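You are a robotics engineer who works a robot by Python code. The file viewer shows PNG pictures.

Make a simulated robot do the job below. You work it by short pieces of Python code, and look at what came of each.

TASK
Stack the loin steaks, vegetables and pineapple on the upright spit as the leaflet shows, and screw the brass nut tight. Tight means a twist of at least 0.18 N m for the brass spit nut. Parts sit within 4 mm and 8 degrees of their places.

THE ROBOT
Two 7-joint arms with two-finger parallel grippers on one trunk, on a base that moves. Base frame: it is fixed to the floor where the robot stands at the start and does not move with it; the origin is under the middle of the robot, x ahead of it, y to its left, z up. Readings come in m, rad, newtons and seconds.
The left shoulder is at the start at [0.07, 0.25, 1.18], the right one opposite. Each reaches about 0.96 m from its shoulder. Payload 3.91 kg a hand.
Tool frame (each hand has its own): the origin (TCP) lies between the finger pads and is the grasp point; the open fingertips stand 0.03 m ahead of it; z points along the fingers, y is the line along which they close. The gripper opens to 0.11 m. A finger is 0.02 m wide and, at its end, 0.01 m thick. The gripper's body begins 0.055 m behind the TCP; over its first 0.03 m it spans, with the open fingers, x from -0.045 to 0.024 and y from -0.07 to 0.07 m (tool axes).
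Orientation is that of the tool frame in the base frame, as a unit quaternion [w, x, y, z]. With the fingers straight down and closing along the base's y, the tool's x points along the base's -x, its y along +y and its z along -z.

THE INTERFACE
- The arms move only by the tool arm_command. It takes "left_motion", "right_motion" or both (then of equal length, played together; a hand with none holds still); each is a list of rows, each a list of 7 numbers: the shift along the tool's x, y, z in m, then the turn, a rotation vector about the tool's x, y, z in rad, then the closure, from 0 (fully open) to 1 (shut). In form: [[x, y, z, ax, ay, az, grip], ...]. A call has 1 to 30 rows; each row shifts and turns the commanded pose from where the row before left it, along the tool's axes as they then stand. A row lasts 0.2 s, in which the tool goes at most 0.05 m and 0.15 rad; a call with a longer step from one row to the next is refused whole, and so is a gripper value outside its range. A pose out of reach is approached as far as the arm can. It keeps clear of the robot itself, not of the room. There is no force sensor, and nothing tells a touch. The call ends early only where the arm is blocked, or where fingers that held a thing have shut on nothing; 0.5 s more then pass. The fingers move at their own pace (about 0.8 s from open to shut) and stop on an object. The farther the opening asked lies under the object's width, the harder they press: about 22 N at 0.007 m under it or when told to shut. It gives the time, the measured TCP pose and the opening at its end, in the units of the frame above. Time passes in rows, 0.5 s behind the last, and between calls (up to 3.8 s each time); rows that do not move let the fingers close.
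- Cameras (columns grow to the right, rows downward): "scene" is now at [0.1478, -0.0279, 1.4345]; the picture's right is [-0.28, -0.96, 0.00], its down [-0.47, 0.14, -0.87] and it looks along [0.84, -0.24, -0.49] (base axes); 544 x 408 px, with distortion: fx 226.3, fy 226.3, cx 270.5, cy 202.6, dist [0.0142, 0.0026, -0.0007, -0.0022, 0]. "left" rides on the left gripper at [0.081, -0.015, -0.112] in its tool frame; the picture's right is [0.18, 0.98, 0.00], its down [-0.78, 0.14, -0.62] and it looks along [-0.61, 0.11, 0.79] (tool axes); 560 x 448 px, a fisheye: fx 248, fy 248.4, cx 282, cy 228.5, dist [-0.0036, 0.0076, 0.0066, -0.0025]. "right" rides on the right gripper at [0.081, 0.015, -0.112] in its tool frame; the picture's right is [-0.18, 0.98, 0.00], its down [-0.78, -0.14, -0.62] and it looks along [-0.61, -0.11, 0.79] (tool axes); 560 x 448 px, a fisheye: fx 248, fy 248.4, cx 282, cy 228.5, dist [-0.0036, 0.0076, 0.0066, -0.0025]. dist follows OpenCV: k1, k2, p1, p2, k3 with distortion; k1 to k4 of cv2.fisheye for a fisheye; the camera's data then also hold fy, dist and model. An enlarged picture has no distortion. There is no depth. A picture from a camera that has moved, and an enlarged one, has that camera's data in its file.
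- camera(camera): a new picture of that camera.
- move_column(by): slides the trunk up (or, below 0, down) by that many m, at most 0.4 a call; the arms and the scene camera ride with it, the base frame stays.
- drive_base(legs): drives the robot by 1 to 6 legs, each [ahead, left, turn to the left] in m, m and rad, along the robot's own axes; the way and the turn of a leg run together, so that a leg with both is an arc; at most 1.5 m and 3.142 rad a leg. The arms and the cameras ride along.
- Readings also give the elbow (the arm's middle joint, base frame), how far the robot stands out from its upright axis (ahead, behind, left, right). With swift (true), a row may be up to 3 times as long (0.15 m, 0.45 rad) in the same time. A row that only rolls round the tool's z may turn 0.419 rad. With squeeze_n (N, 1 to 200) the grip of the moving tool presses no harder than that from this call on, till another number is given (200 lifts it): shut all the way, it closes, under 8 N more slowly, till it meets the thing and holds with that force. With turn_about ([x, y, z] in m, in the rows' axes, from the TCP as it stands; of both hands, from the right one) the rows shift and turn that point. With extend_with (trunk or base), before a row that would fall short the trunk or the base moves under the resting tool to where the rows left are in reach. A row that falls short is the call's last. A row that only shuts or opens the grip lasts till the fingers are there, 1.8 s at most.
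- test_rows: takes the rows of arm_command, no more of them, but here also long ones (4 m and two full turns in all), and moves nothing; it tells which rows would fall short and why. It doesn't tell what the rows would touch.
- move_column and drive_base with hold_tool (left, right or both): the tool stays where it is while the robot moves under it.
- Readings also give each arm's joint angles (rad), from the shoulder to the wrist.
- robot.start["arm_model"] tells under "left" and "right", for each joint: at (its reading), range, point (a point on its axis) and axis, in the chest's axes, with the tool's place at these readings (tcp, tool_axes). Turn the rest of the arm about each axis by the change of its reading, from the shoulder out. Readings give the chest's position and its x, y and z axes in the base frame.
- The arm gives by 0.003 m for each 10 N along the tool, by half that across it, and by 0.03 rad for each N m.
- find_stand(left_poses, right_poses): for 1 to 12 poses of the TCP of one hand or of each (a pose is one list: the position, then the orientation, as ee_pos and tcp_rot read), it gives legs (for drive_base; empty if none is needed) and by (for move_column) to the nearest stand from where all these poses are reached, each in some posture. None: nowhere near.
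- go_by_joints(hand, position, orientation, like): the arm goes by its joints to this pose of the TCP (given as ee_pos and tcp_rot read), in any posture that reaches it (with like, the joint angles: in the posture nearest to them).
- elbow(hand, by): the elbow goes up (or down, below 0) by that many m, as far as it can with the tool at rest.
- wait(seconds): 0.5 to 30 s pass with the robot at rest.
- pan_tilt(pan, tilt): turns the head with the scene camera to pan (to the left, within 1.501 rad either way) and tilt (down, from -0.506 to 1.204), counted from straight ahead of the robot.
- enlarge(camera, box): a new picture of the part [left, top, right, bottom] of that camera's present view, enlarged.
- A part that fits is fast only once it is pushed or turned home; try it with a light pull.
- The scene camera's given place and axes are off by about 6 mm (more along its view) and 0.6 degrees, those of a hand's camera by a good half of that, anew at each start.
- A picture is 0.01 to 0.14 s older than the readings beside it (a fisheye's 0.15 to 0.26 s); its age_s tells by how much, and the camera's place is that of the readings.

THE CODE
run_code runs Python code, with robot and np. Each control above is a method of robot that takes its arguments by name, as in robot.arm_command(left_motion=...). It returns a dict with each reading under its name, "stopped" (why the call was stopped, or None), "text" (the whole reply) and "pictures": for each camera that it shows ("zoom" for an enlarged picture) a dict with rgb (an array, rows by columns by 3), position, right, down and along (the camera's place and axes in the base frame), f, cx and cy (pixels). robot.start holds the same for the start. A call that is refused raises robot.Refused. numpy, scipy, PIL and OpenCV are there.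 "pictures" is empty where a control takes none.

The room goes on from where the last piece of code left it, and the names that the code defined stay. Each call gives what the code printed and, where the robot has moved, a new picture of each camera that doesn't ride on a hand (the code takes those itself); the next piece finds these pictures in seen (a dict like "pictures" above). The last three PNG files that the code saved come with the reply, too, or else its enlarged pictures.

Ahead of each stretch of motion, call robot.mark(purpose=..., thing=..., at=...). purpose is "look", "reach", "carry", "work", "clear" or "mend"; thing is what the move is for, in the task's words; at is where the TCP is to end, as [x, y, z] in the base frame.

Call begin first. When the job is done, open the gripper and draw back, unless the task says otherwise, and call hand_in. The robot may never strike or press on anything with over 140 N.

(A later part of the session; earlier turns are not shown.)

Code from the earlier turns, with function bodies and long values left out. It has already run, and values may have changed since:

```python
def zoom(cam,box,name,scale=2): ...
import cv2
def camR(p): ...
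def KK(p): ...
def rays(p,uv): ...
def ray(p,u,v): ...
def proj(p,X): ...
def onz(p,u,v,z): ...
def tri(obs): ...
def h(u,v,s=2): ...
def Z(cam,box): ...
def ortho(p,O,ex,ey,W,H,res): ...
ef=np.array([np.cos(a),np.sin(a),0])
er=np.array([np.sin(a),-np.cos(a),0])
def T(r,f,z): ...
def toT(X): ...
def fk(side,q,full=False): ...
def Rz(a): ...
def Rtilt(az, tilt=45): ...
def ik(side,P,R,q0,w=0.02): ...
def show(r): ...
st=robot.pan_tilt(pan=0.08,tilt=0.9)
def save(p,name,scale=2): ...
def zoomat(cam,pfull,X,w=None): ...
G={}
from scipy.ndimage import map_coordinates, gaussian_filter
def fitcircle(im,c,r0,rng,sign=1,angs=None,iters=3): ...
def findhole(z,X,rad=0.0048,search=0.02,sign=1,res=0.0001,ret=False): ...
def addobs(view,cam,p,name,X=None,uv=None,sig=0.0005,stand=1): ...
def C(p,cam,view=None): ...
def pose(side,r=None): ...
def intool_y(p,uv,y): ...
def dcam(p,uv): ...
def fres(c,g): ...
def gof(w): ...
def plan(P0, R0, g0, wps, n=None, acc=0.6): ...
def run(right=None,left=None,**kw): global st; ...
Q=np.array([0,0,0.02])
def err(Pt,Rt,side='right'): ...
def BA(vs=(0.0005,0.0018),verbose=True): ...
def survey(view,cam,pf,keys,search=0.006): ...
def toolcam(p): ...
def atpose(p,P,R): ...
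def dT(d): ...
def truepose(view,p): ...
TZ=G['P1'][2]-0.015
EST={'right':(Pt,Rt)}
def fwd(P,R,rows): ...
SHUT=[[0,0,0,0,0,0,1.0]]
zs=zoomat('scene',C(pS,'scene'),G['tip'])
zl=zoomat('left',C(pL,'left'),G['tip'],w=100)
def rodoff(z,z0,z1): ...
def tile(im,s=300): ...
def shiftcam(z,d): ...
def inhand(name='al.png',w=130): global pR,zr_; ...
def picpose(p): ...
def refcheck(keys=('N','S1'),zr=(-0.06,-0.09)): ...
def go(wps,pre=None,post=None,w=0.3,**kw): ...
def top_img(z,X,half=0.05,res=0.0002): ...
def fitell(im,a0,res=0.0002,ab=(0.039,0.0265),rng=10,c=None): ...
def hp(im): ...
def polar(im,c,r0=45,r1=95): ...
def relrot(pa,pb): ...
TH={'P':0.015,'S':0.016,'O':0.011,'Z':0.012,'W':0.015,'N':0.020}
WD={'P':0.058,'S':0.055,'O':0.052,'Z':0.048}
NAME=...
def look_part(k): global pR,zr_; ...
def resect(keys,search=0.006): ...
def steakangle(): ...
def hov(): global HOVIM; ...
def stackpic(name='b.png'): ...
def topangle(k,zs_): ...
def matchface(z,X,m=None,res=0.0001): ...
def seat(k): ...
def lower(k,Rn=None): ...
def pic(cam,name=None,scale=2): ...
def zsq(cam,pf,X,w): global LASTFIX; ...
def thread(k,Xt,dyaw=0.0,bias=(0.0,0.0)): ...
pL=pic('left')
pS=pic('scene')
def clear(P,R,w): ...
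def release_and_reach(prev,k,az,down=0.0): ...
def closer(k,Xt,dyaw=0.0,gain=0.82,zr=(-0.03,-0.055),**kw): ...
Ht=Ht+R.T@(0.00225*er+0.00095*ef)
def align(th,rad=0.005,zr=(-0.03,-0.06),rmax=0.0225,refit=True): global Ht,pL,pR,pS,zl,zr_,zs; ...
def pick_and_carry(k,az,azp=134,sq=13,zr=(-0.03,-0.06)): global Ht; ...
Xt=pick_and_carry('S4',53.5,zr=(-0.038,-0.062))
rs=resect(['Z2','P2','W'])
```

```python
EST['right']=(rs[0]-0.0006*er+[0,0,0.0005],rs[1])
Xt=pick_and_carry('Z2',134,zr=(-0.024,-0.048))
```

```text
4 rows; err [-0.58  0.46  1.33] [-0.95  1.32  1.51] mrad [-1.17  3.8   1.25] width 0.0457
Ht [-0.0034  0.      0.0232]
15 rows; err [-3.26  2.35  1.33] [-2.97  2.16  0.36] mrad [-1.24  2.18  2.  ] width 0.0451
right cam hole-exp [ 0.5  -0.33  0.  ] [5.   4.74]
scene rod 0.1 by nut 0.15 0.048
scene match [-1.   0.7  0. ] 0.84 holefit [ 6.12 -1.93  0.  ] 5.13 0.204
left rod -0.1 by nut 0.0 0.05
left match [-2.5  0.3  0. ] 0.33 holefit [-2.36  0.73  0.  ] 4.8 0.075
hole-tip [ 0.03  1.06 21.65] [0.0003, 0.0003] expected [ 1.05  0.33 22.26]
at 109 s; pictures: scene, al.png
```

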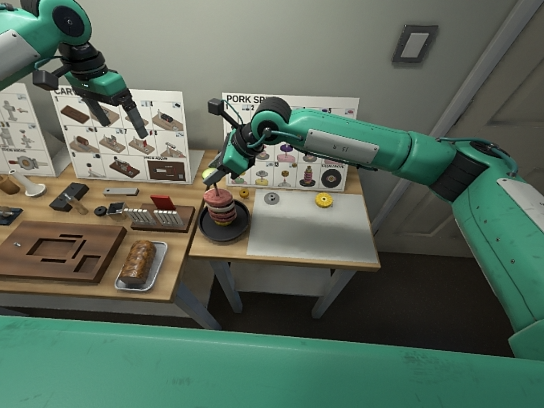

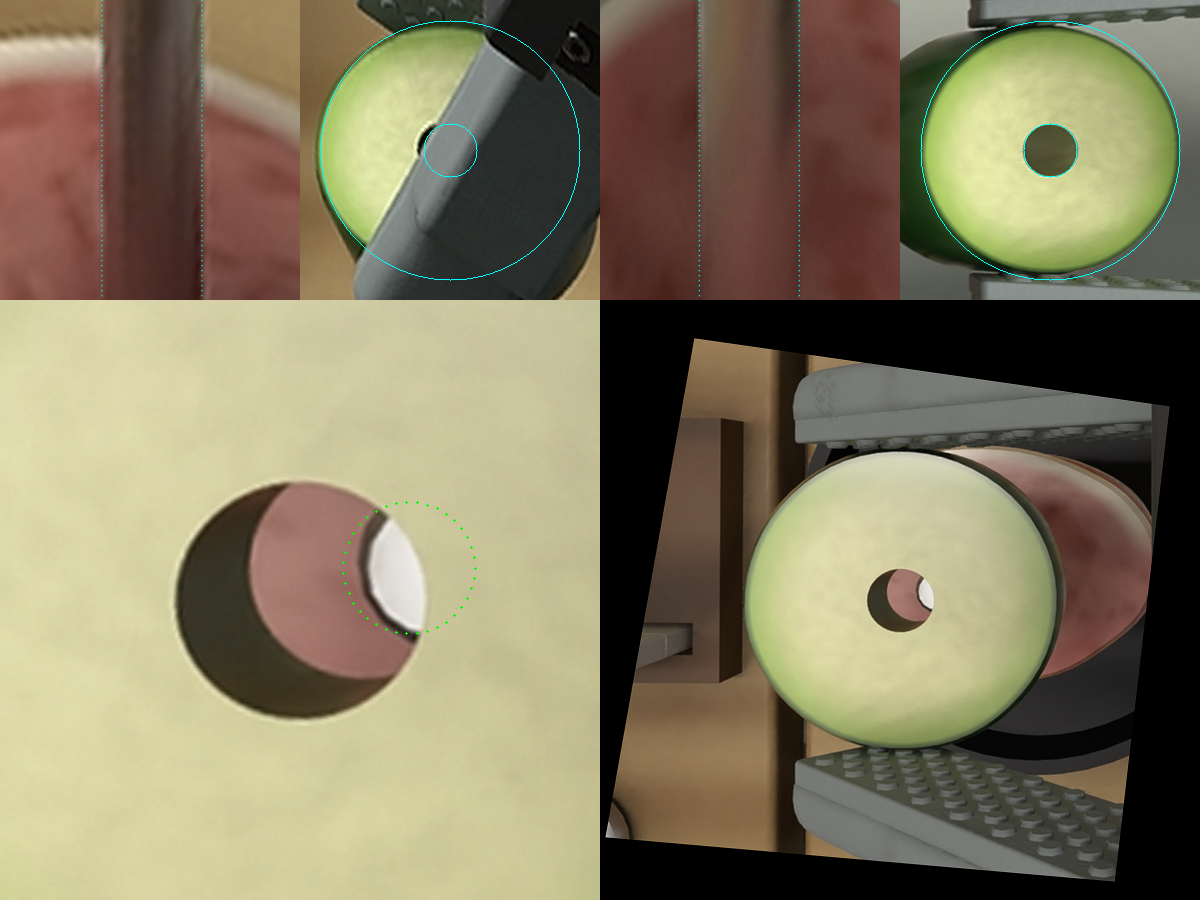

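```python
thread('Z2',Xt+[0,0,0.0008],bias=(-0.0009,-0.0001))
```

```text
4 rows; err [1.63 1.55 0.34] [ 1.13  0.97 -1.61] mrad [-0.52  3.3   2.01] width 0.0451
hole-tip [ 0.62 -0.32  0.  ] 2.98 0.015 dz 3.37 -> [1.4  0.08 0.  ] left f -0.04
at 110 s; pictures: scene, tip.png, al.png
```

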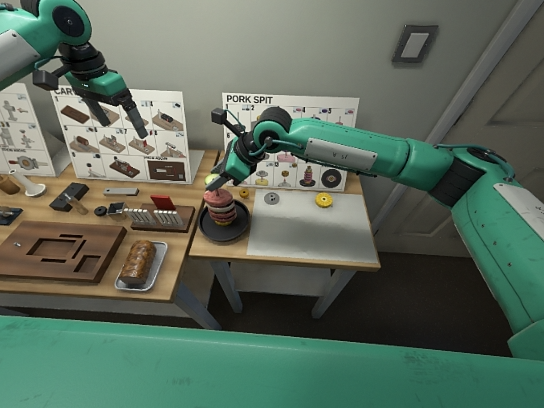

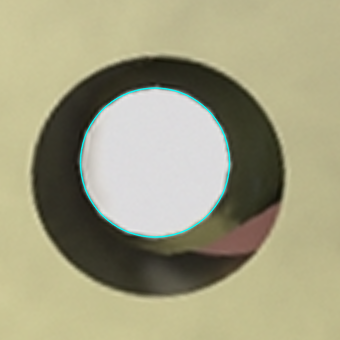

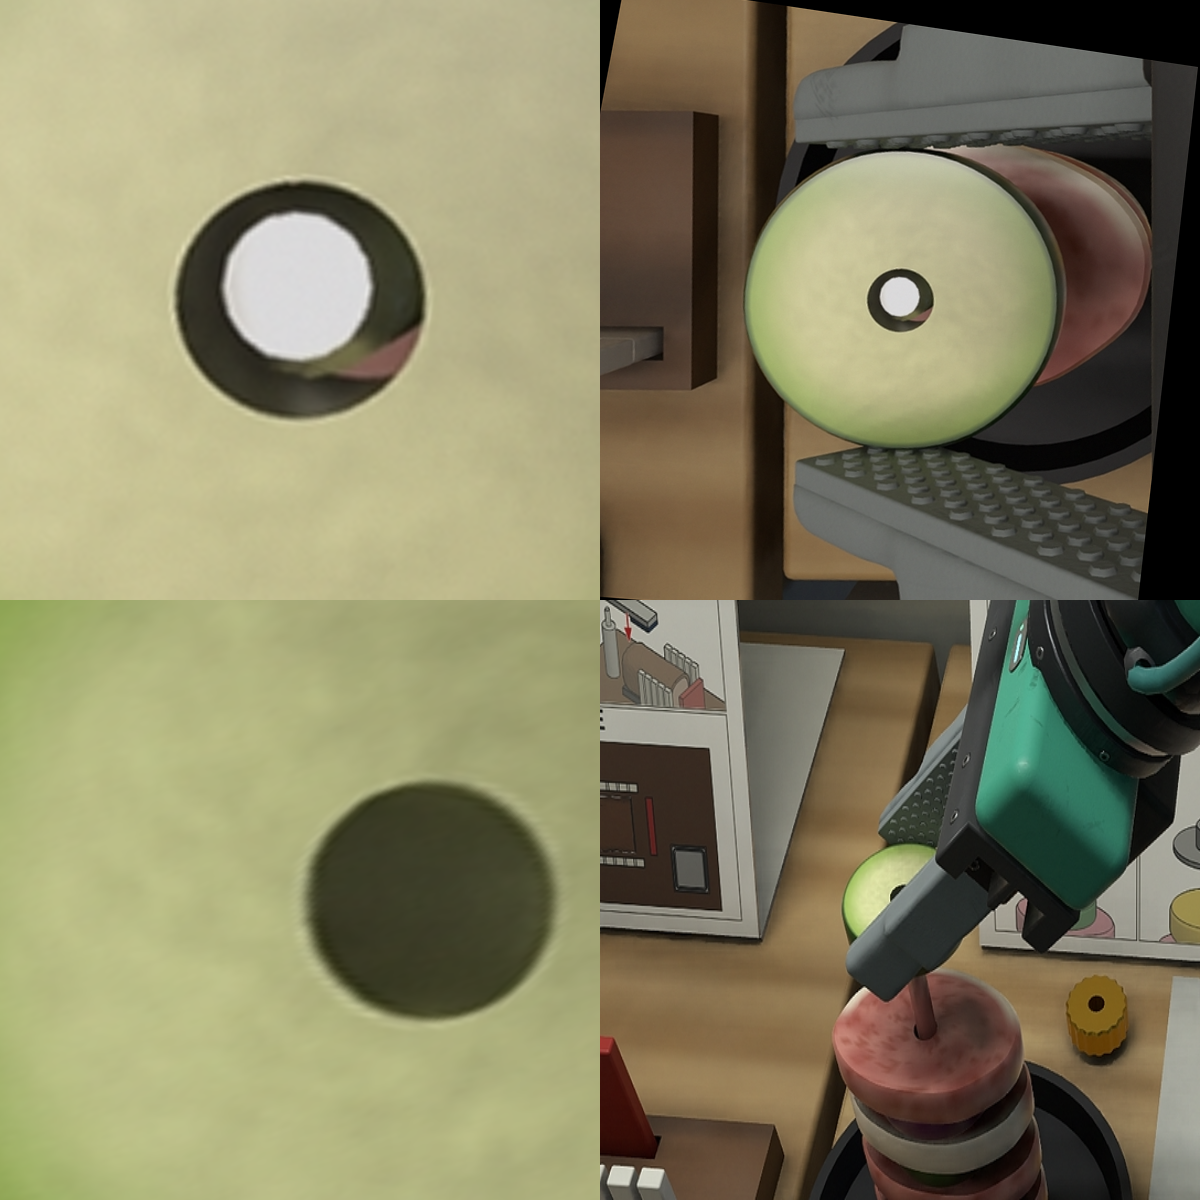

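```python
P,R=EST['right']; EST['right']=(G['tip']+0.0009*er+[0,0,0.0042]-R@Ht,R)
lower('Z2')
```

```text
5 rows; err [0.38 0.26 0.53] [ 1.58 -0.75 -0.04] mrad [-1.15  2.8   0.85] width 0.0451
scene [ 0.4 -0.2  0. ] 0.54
left [ 2.8 -0.3  0. ] 0.6
part top - place [ 1.07 -0.71  1.35] [0.0006, 0.0006]
at 111 s; pictures: scene, al.png
```

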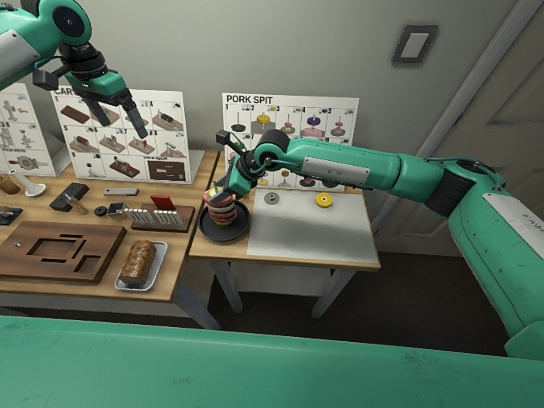

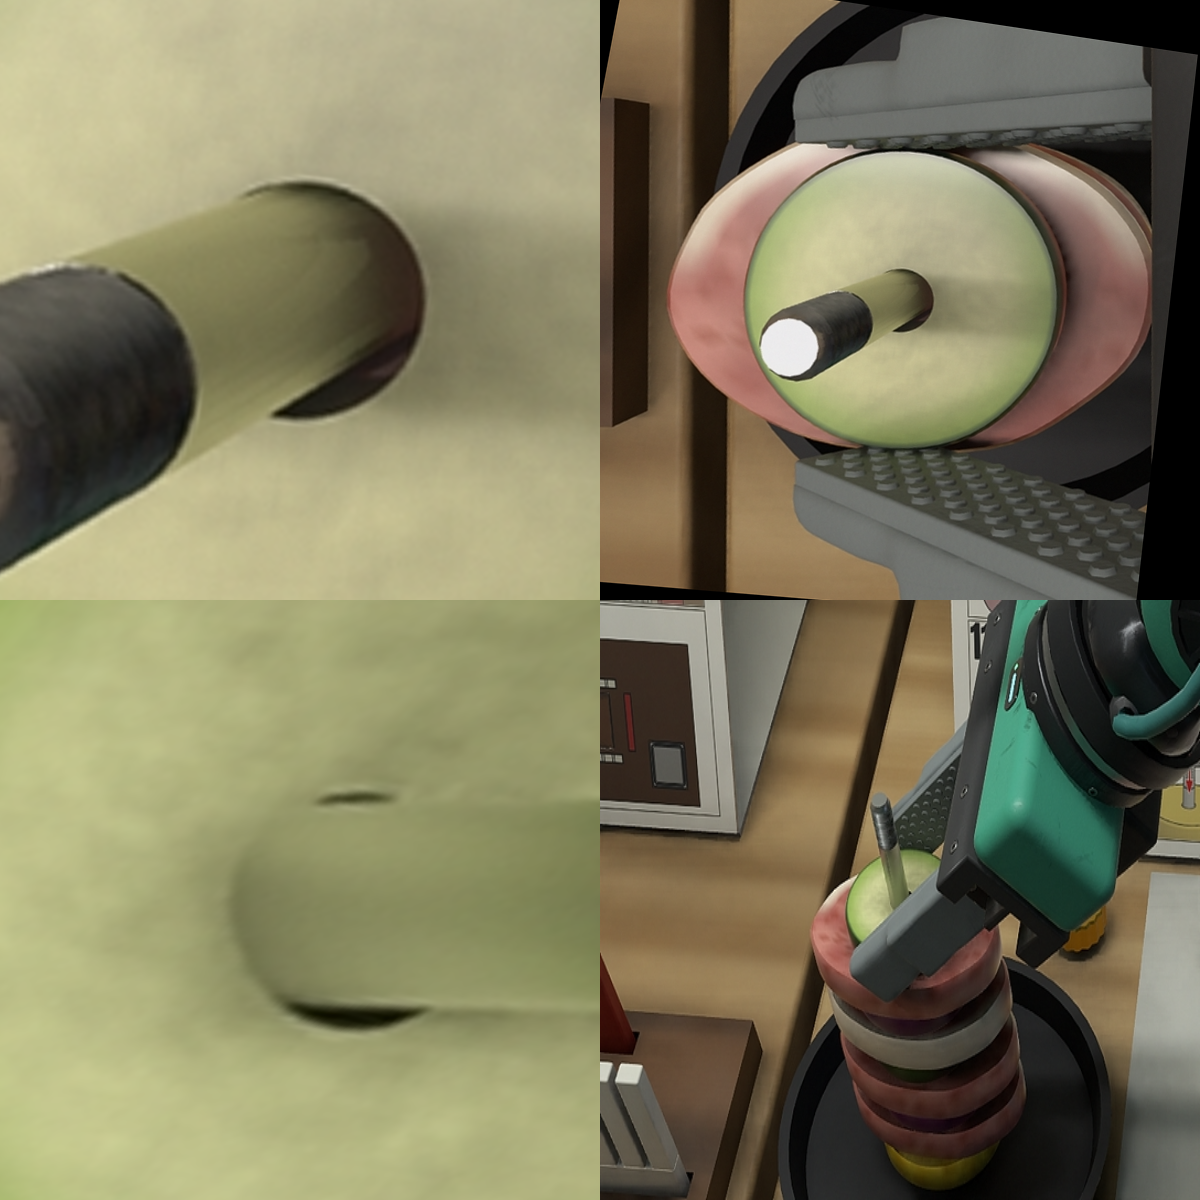

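```python
Xh=release_and_reach('Z2','P2',100)
rs=resect(['P2','W','N'])
_=stackpic()
pR=pic('right'); P,R=rs
zW=atpose(zsq('right',pR,G['W']-[0,0,.007],80),P,R); zN=atpose(zsq('right',pR,G['N']-[0,0,.01],60),P,R)
save(np.hstack([zW['rgb'],zN['rgb']]),'c.png',1)
```

```text
1 rows; err [ 1.49 -0.19 -2.1 ] [ 0.98  0.74 -1.9 ] mrad [-1.63  4.1   2.38] width 0.069
11 rows; err [-1.26 -0.16 -1.07] [-0.36 -0.33 -2.16] mrad [-0.14 -0.94 -2.02] width 0.069
P2 seen-map [-1.55  1.03  0.  ] r 5.033 e 0.001 depth err mm -2.4
resect ['P2', 'W', 'N'] [ 0.9  -0.9  -2.53] [-0.3  -1.82 -1.17] 4.5
at 115 s; pictures: scene, a.png, b.png, c.png
```

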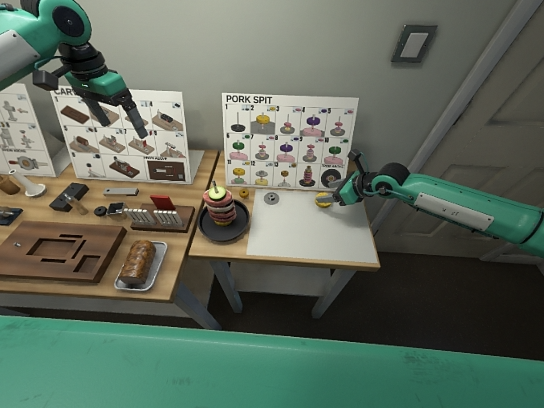

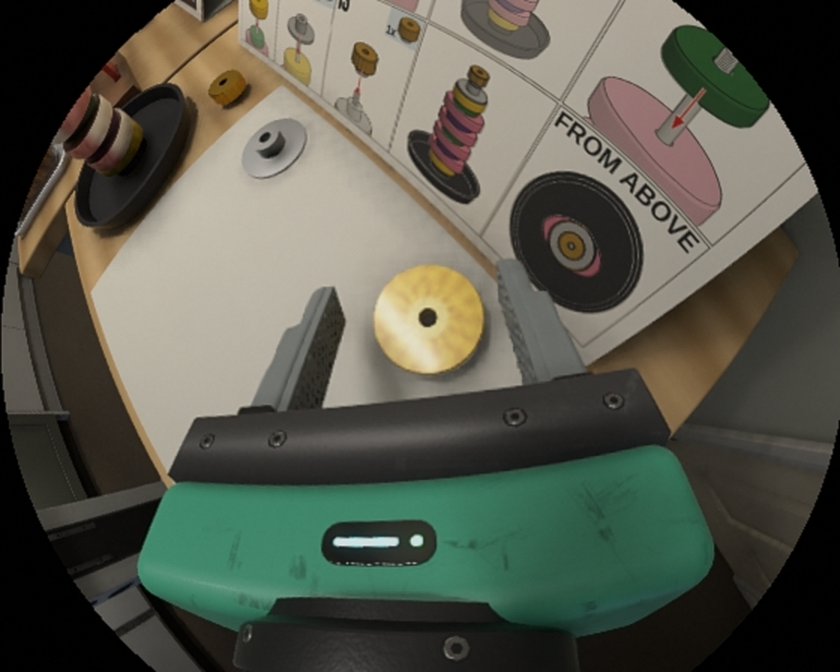

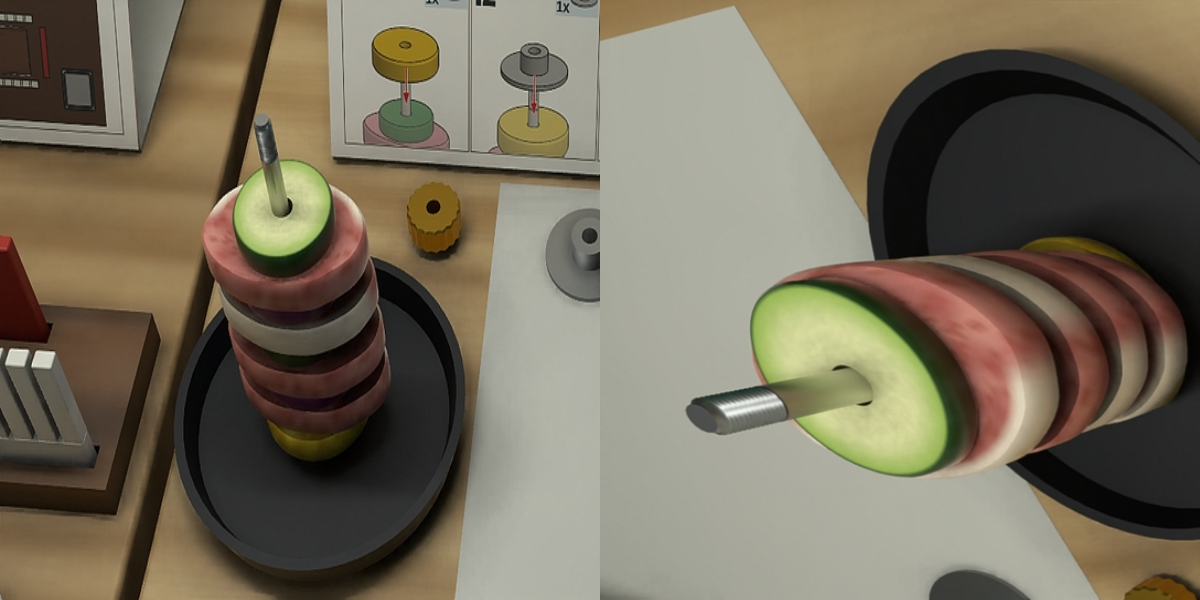

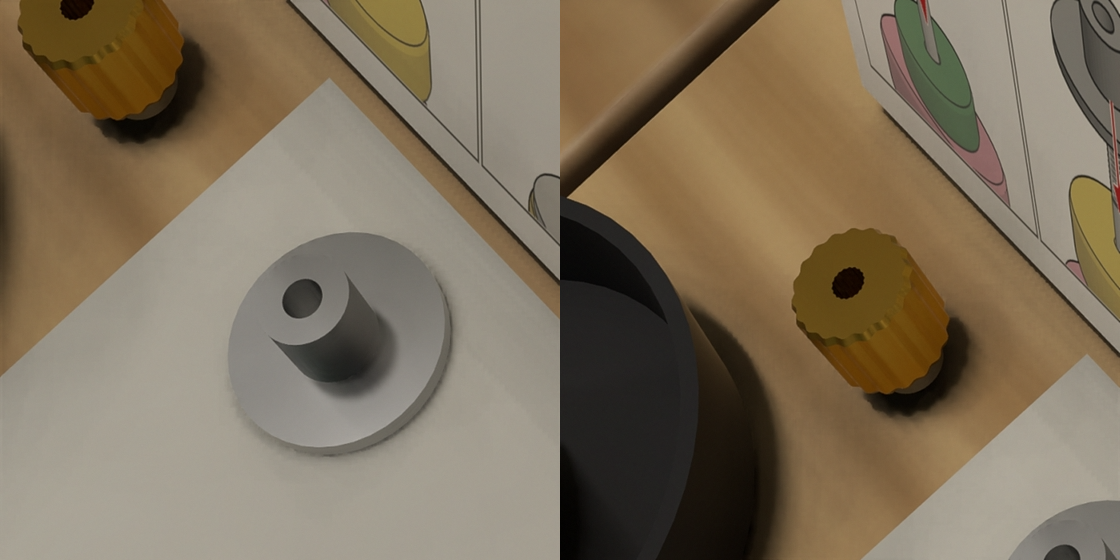

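```python
EST['right']=(rs[0]-0.0004*er+[0,0,0.0007],rs[1])
Xt=pick_and_carry('P2',100,zr=(-0.024,-0.038))
```

```text
4 rows; err [-0.35  0.49  2.03] [-0.68 -0.69  0.18] mrad [-2.76 -0.42 -2.61] width 0.0556
Ht [-0.0012  0.      0.0211]
14 rows; err [1.01 1.37 2.56] [1.17 0.34 2.15] mrad [-1.   -0.57  0.55] width 0.0545
right cam hole-exp [-0.84 -0.22  0.  ] [4.99 4.72]
scene rod 0.0 by nut 0.09 0.051
scene match [0.9 0.2 0. ] 0.94 holefit [0.74 0.22 0.  ] 4.79 0.074
left rod 0.0 by nut -0.0 0.051
left match [ 1.6 -0.8  0. ] 0.92 holefit [ 1.29 -0.9   0.  ] 4.78 0.075
hole-tip [ 2.36 -0.87 26.19] [0.0003, 0.0003] expected [ 0.99  0.03 25.7 ]
at 121 s; pictures: scene, al.png
```

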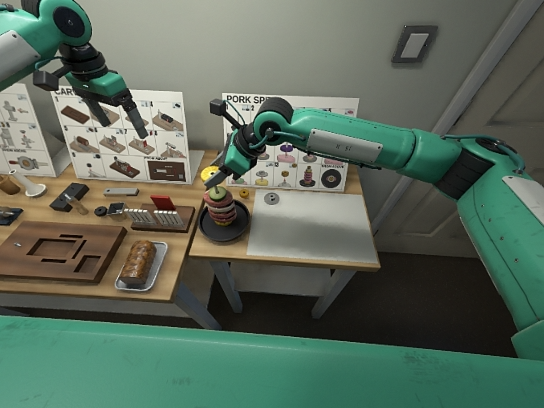

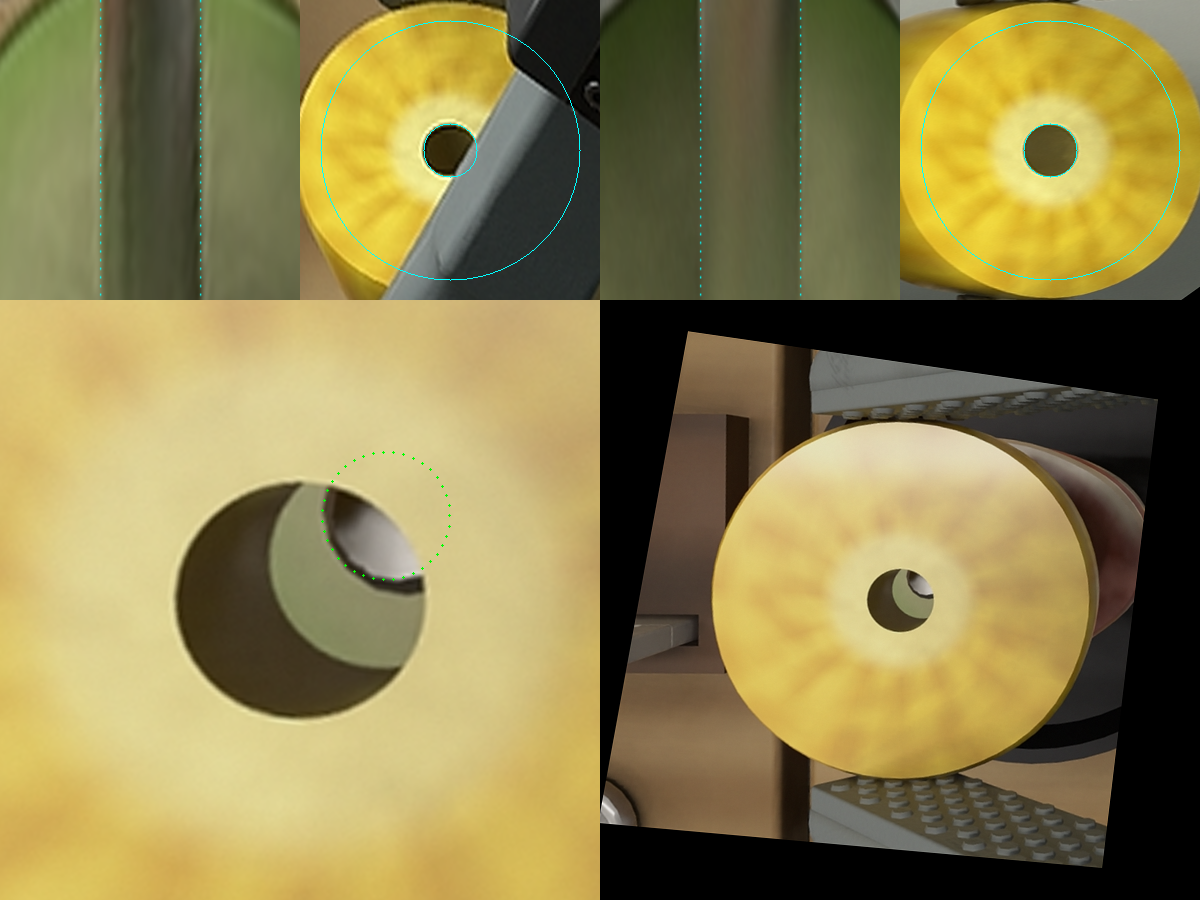

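```python
thread('P2',Xt,bias=(-0.0008,0.0002))
```

```text
4 rows; err [-0.08  0.61  0.16] [-2.33  1.28 -1.47] mrad [-0.35 -0.28  1.  ] width 0.0545
hole-tip [-0.28 -0.04  0.  ] 3.02 0.011 dz 2.1 -> [0.24 0.21 0.  ] left f -0.1
5 rows; err [-1.28  0.52 -0.25] [-1.35 -0.35 -1.04] mrad [1.54 3.81 1.06] width 0.0545
scene [-1.2  0.3  0. ] 0.9
left [-0.2 -0.1  0. ] 0.83
part top - place [-0.92 -0.17  0.67] [0.0001, 0.0001]
at 124 s; pictures: scene, tip.png, al.png
```

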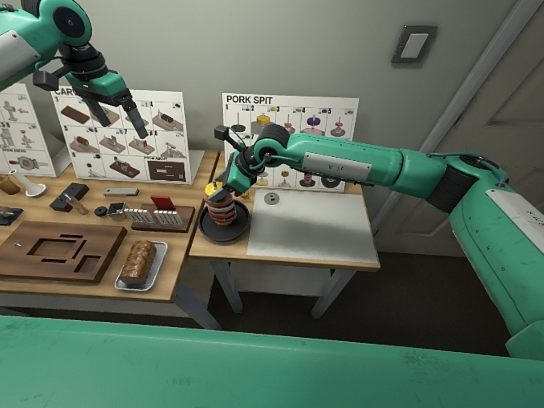

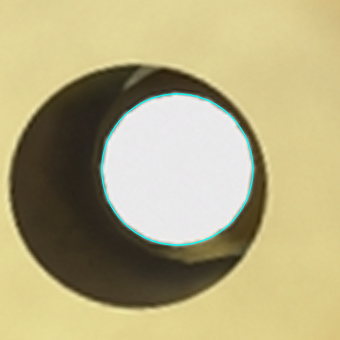

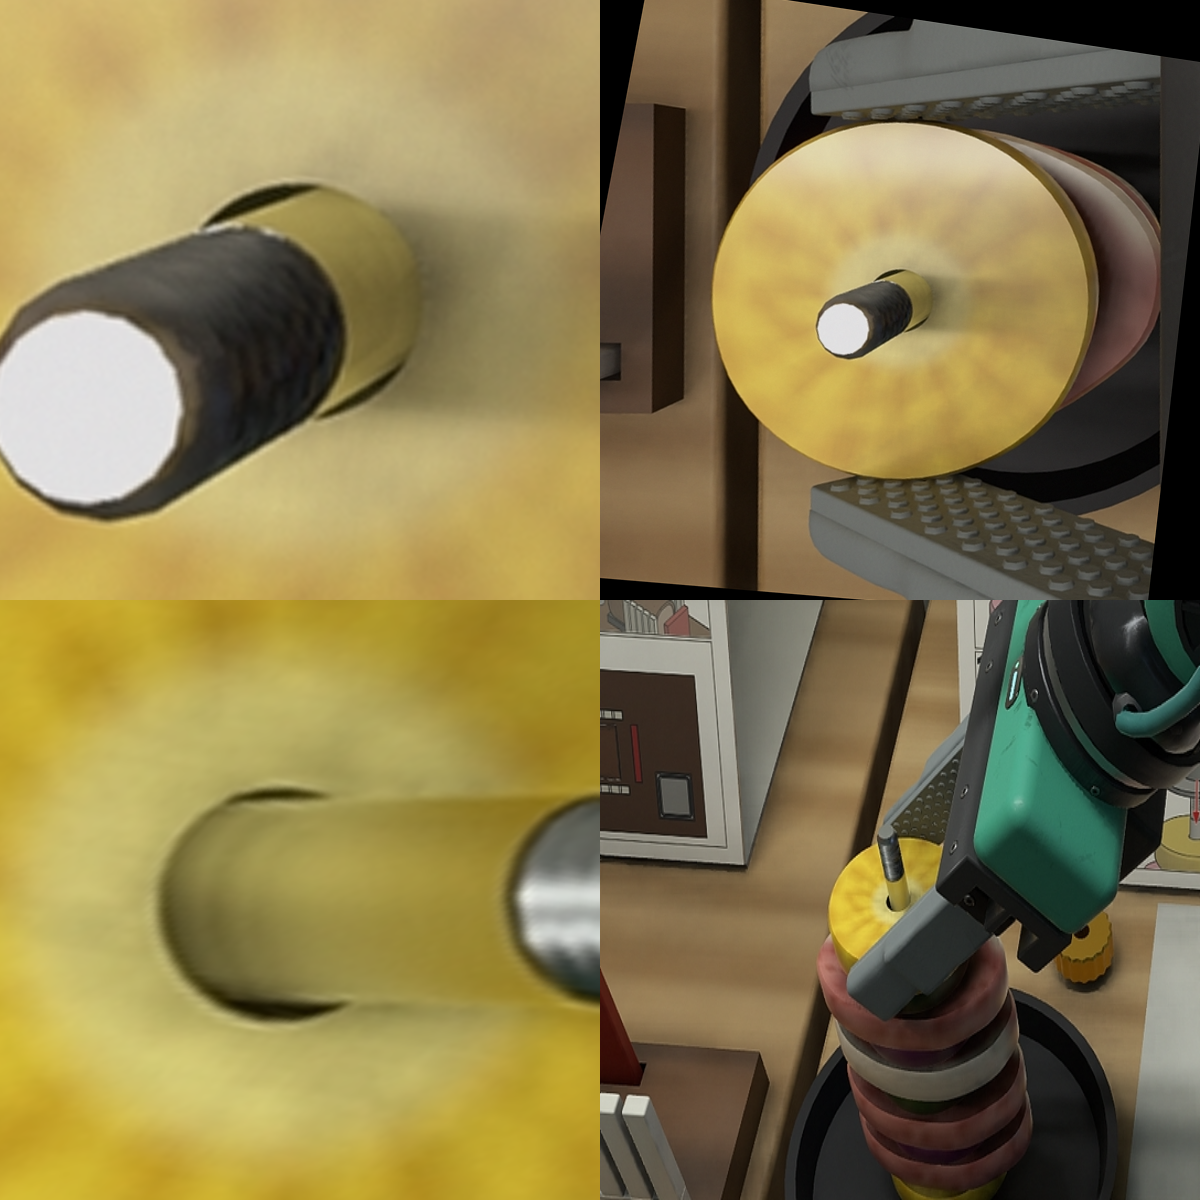

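```python
WD['W']=0.022
print([(az,clear(np.r_[G['W'][:2],TZ+.0186]-Rtilt(az)@Q,Rtilt(az),.036)) for az in (134,120,110,100)])
P,R=EST['right']; Rn=Rtilt(112); Pg=np.r_[G['W'][:2],TZ+0.0188]-Rn@Q; Ph=Pg+[0,0,0.04]
back=P+0.06*er+[0,0,0.02]
robot.mark(purpose='clear',thing=NAME['P2'],at=back.tolist())
go([],pre=[[0,0,0,0,0,0,gof(0.069)]])
robot.mark(purpose='reach',thing='top plate',at=Pg.tolist())
go([dict(P=back,R=R,v=0.14,b=0.02),dict(P=Ph+[0,0,0.05],R=Rn,g=gof(0.036),b=0.025),dict(P=Ph,v=0.12)])
Xh=look_part('W'); rs=resect(['W','N']); _=stackpic()
```

```text
[(134, np.float64(2.0)), (120, np.float64(21.9)), (110, np.float64(24.1)), (100, np.float64(26.0))]
1 rows; err [-0.35 -0.82 -2.78] [-0.96 -0.24 -3.08] mrad [ 0.91  2.19 -0.65] width 0.0694
9 rows; err [ 0.68 -1.28 -0.17] [ 0.59 -0.68 -1.51] mrad [3.56 2.28 2.37] width 0.0359
W seen-map [-0.83  0.85  0.  ] r 4.778 e 0.002 depth err mm 7.7
resect ['W', 'N'] [ 0.51 -0.88 -1.2 ] [-0.22 -0.72  0.97] 1.5
at 126 s; pictures: scene, a.png, b.png
```

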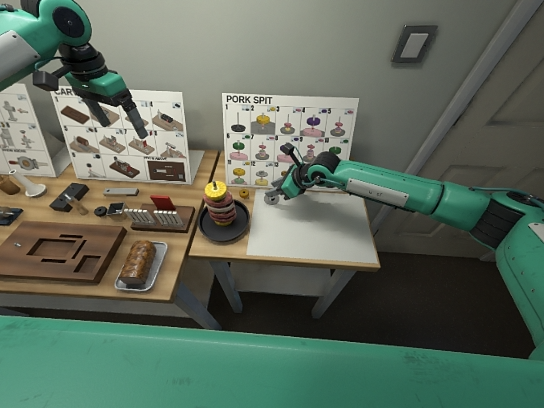

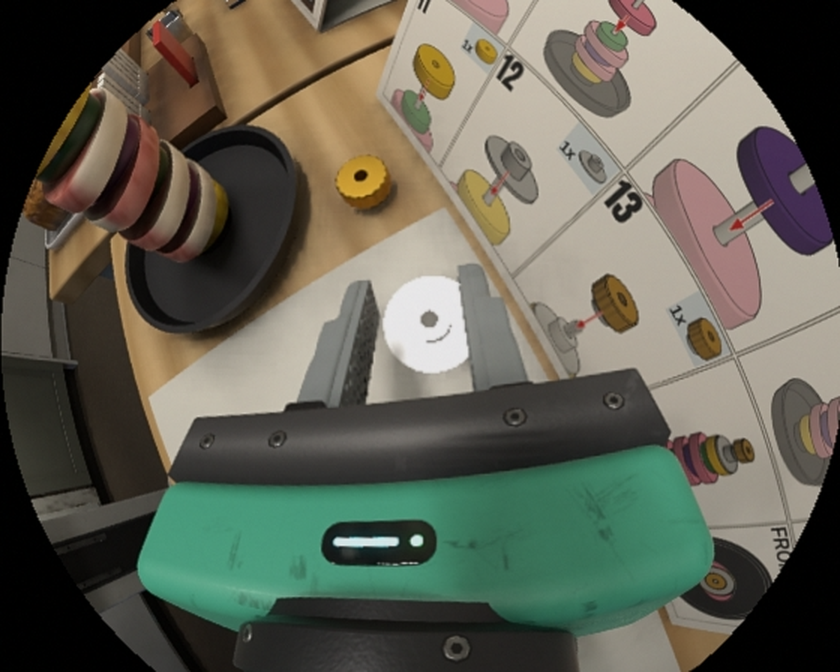

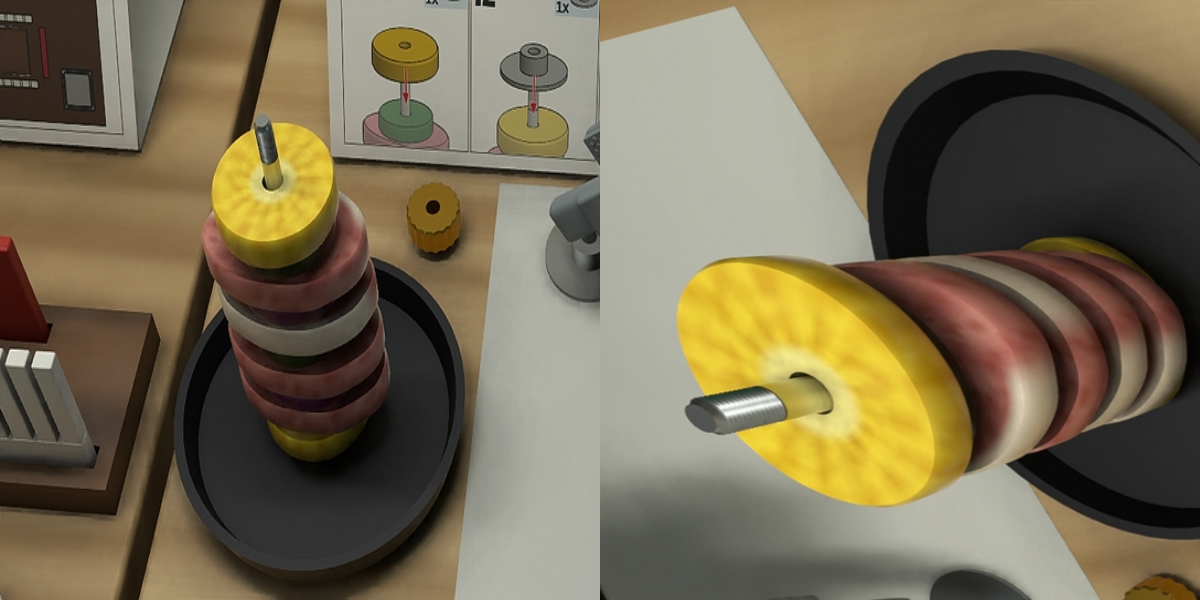

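```python
EST['right']=rs
Rn=Rtilt(112); Pg=np.r_[G['W'][:2],TZ+0.0188]-Rn@Q
go([dict(P=Pg+[0,0,0.02],R=Rn,v=0.1,b=0.005),dict(P=Pg,v=0.06)],post=SHUT,squeeze_n=15,w=0.15)
if 0.017<st['right_grip_width']<0.025:
    Pg,Rg=EST['right']; Ht=Rg.T@(G['W']-Pg); Ht[1]=0; print(Ht)
    Rp=Rz(np.radians(134-112))@Rg; tgt=G['tip']+[0,0,0.015+0.008]-Rp@Ht+0.0005*er
    robot.mark(purpose='carry',thing='top plate',at=tgt.tolist())
    dirn=Pg-tgt; dirn[2]=0; dirn/=np.linalg.norm(dirn)
    go([dict(P=Pg+[0,0,0.06],R=Rg,v=0.13,b=0.025),dict(P=tgt+0.075*dirn+[0,0,0.012],R=Rp,b=0.035),dict(P=tgt+0.012*dirn+[0,0,0.004],v=0.13,b=0),dict(P=tgt,v=0.04)])
def look3(name='al.png',half=0.012):
    global pR,pL,pS,zs,zl,zr_
    pR=pic('right'); pL=pic('left'); pS=pic('scene'); P,R=EST['right']; X=P+R@Ht
    zr_=atpose(zsq('right',pR,X,110),P,R); zl=zsq('left',pL,G['tip']+[0,0,0.0],66); zs=zsq('scene',pS,G['tip'],70)
    save(np.vstack([np.hstack([top_img(z,X,half,half/200) for z in (zr_,zl,zs)]),np.hstack([top_img(z,X,0.045,0.045/200) for z in (zr_,zl,zs)])]),name,1); return X
X=look3(); print(dT(X-G['tip']))
```

```text
4 rows; err [0.57 0.91 1.03] [-1.17  2.46  0.36] mrad [ 0.83  2.01 -1.48] width 0.0211
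[-0.003   0.      0.0228]
11 rows; err [-1.23  1.1   1.31] [-1.11  1.01  0.02] mrad [-0.7   0.7  -2.81] width 0.0211
[ 0.15  0.32 23.2 ]
at 131 s; pictures: scene, al.png
```

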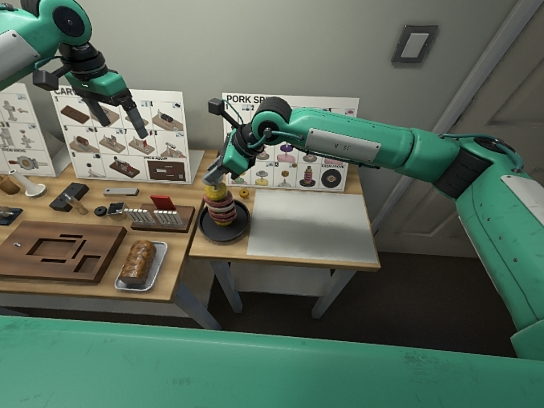

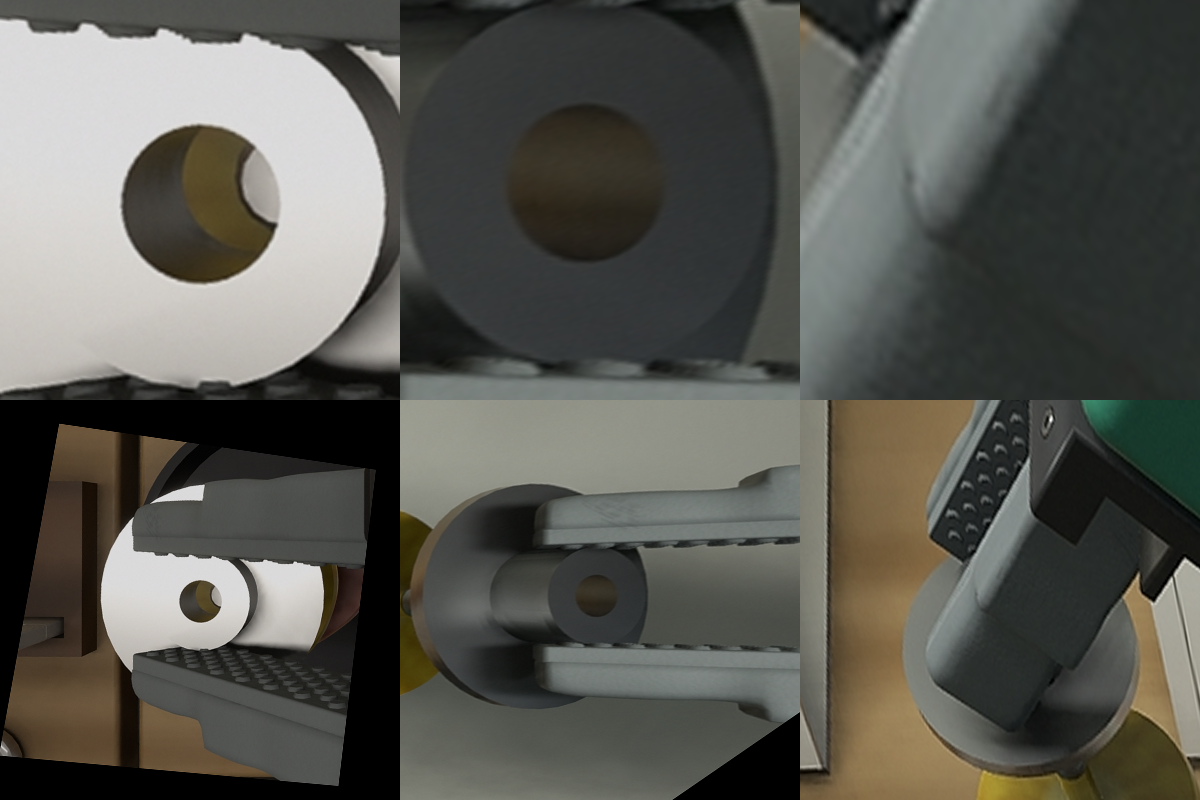

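```python
P,R=EST['right']; Ht=Ht+R.T@(0.00006*er-0.00024*ef)
EST['right']=(G['tip']-0.0003*er+0.00085*ef+[0,0,0.0229]-R@Ht,R)
def at(dz): return G['tip']+[0,0,dz]-R@Ht
robot.mark(purpose='carry',thing='top plate',at=at(-0.0155).tolist())
go([dict(P=at(0.019),R=R,v=0.025,b=0.001),dict(P=at(0.004),v=0.025)],w=0)
X=look3(); print(dT(X-G['tip']))
Xq,r,e=findhole(zr_,G['tip'],rad=0.003,search=0.002,sign=-1,res=0.00004); print(dT(X-Xq),r,e)
```

```text
4 rows; err [-2.08  0.42  0.11] [-1.39  1.36 -0.55] mrad [-1.53  2.59 -2.35] width 0.0211
[0. 0. 4.]
[-1.17 -0.29  4.  ] 0.0029931542709898135 1.936823905847206e-05
at 132 s; pictures: scene, al.png
```

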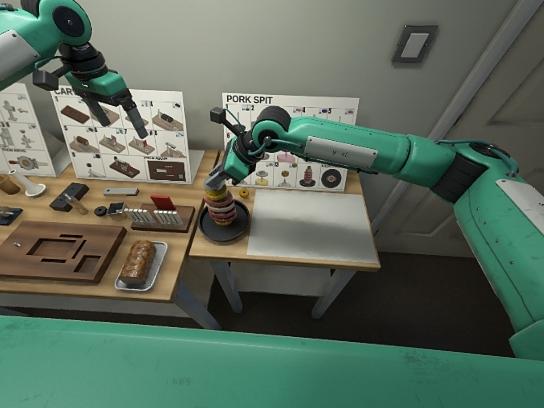

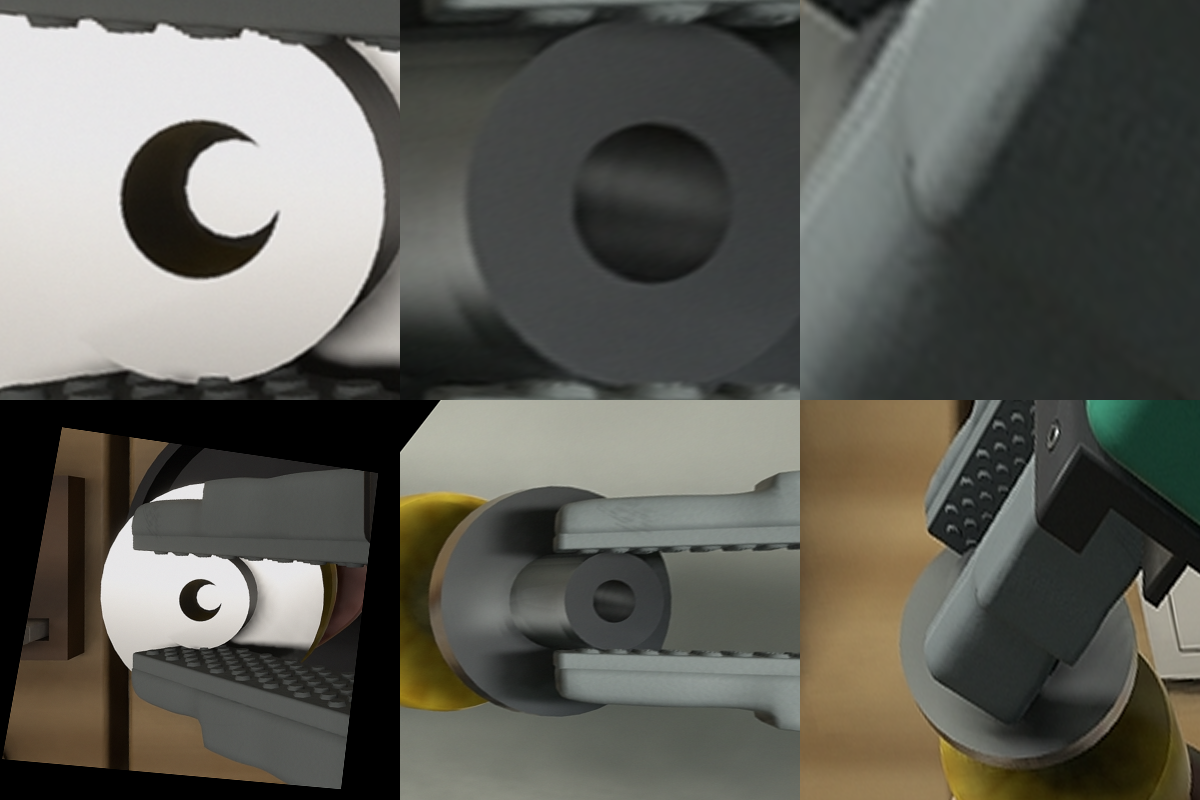

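```python
P,R=EST['right']; EST['right']=(G['tip']-0.0003*er+[0,0,0.006]-R@Ht,R)
go([dict(P=at(0.003),R=R,v=0.02,b=0.001),dict(P=at(-0.0153),v=0.03)],w=0.1)
X=look3(); print(dT(X-G['tip']))
Xq,r,e=findhole(zr_,G['tip'],rad=0.003,search=0.002,sign=-1,res=0.00004); print(dT(X-Xq),r,e)
print(st['text'])
```

```text
4 rows; err [-0.58 -0.19 13.11] [-1.46 -0.4  12.87] mrad [10.09 22.47 -2.51] width 0.0211
[-1.43 -0.08 -1.99]
[-0.35 -0.7  -1.99] 0.003061445476534043 1.177957477812754e-05
clock: 133.1
left_ee_pos: [0.6486, 0.1821, 1.1617]
left_tcp_rot: [-0.002, -0.208, 0.978, -0.002]
left_grip_width: 0.1099
left_joint angles: [1.587, 1.047, -1.347, 1.637, 1.595, -1.808, 0.257]
left_elbow: [0.2952, 0.0995, 1.2649]
right_ee_pos: [0.7549, -0.0417, 1.0634]
right_tcp_rot: [-0.36, 0.359, 0.846, 0.158]
right_grip_width: 0.0211
right_joint angles: [1.337, 0.265, -1.461, 1.724, -1.66, 0.848, -0.19]
right_elbow: [1.0462, -0.455, 1.1673]
right joints allow a turn about the tool's z of: [3.491, -2.793]
trunk travel left (down, up): [-0.693, 0.247]
robot x, y, heading: [0.4862, -0.5215, 0.752]
stands out: [0.653, 0.29, 0.664, 0.397]
chest position: [0.4901, -0.5186, 1.2584]
chest axes: [[0.7268, 0.6868, -0.002], [-0.6868, 0.7268, -0.0006], [0.001, 0.0018, 1.0]]
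head pan, tilt: [0.079, 0.901]
at 133 s; pictures: scene, al.png
```

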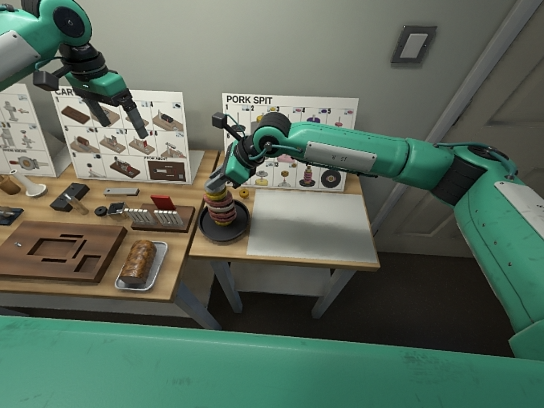

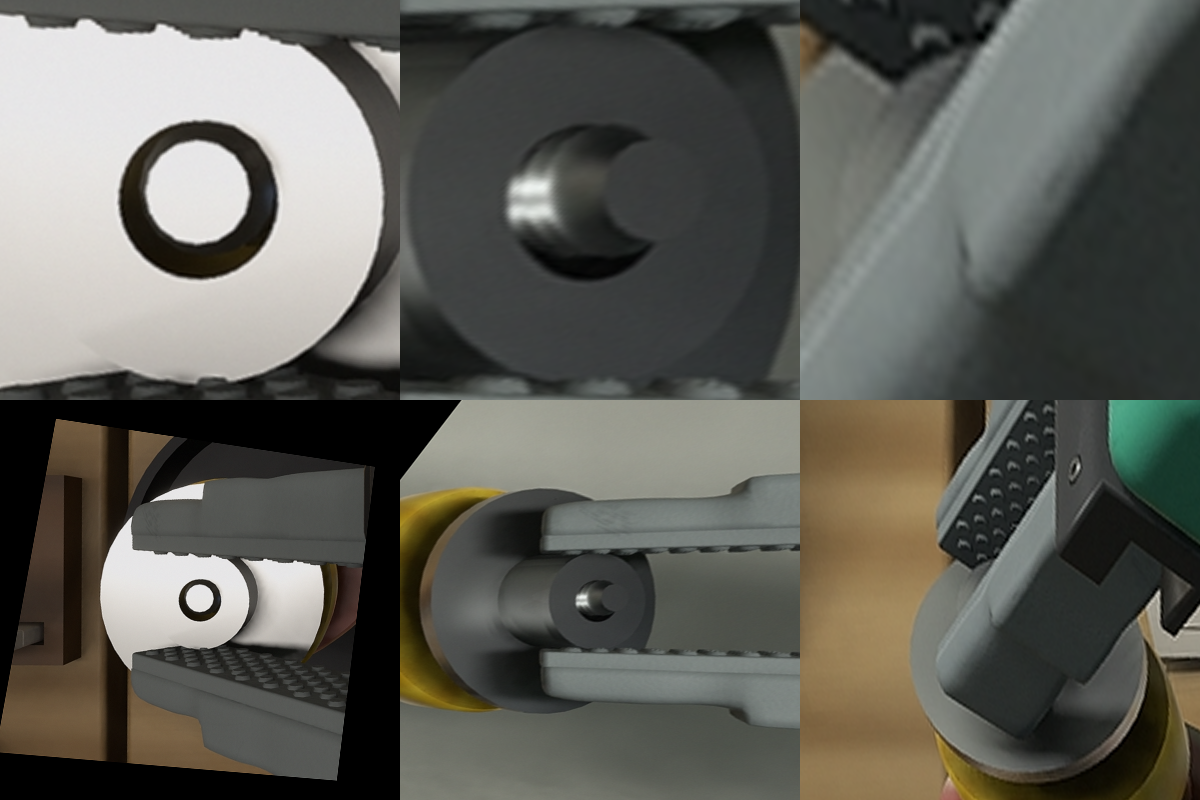

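```python
Rw=R.copy()
robot.mark(purpose='mend',thing='top plate',at=at(-0.0153).tolist())
EST['right']=(at(-0.0153),Rw)
go([dict(P=at(-0.0005)+0.0004*er+0.0004*ef,R=Rw,v=0.04)],w=0)
X=look3(); print(dT(X-G['tip']))
def tipoff():
    P,R=EST['right']; X=P+R@Ht
    Xq,r,e=findhole(zr_,G['tip'],rad=0.003,search=0.002,sign=-1,res=0.00004); off=X-Xq; off[2]=0
    im=top_img(zl,X,0.018,0.0001); g=gaussian_filter(im.astype(np.float32),(1.5,1.5,0)); E=np.sqrt(np.sqrt((np.gradient(g,axis=0)**2+np.gradient(g,axis=1)**2).sum(2)))
    kk=np.zeros((241,241),np.float32); cv2.circle(kk,(120,120),48,1,2); cv2.circle(kk,(120,120),110,1,2)
    cc=cv2.matchTemplate(E,kk,cv2.TM_CCORR); v,u=np.unravel_index(cc.argmax(),cc.shape); Xl=X+(u-60)*1e-4*er-(v-60)*1e-4*ef
    dl=Xl-zl['position']; sl=(dl@er)/-dl[2]; dr=zr_['position']-X; sr=dr/dr[2]
    dz=((Xl-G['tip'])@er-off@er)/(sl+sr@er); off2=off+np.r_[sr[:2]*dz,X[2]+dz-G['tip'][2]]
    print('raw',dT(off),r,e,'hole-tip',dT(off2),'left f',round((Xl-G['tip'])@ef*1e3,2)); return off2
off=tipoff()
```

```text
2 rows; err [-1.13 -0.03 -2.19] [-1.83 -0.16 -3.76] mrad [-0.54  1.71 -3.12] width 0.0211
[ 0.4  0.4 -0.5]
raw [0.95 1.3  0.  ] 0.0031170192649614807 1.936239819607522e-05 hole-tip [-0.05  0.81 -4.75] left f 0.2
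at 134 s; pictures: scene, al.png
```

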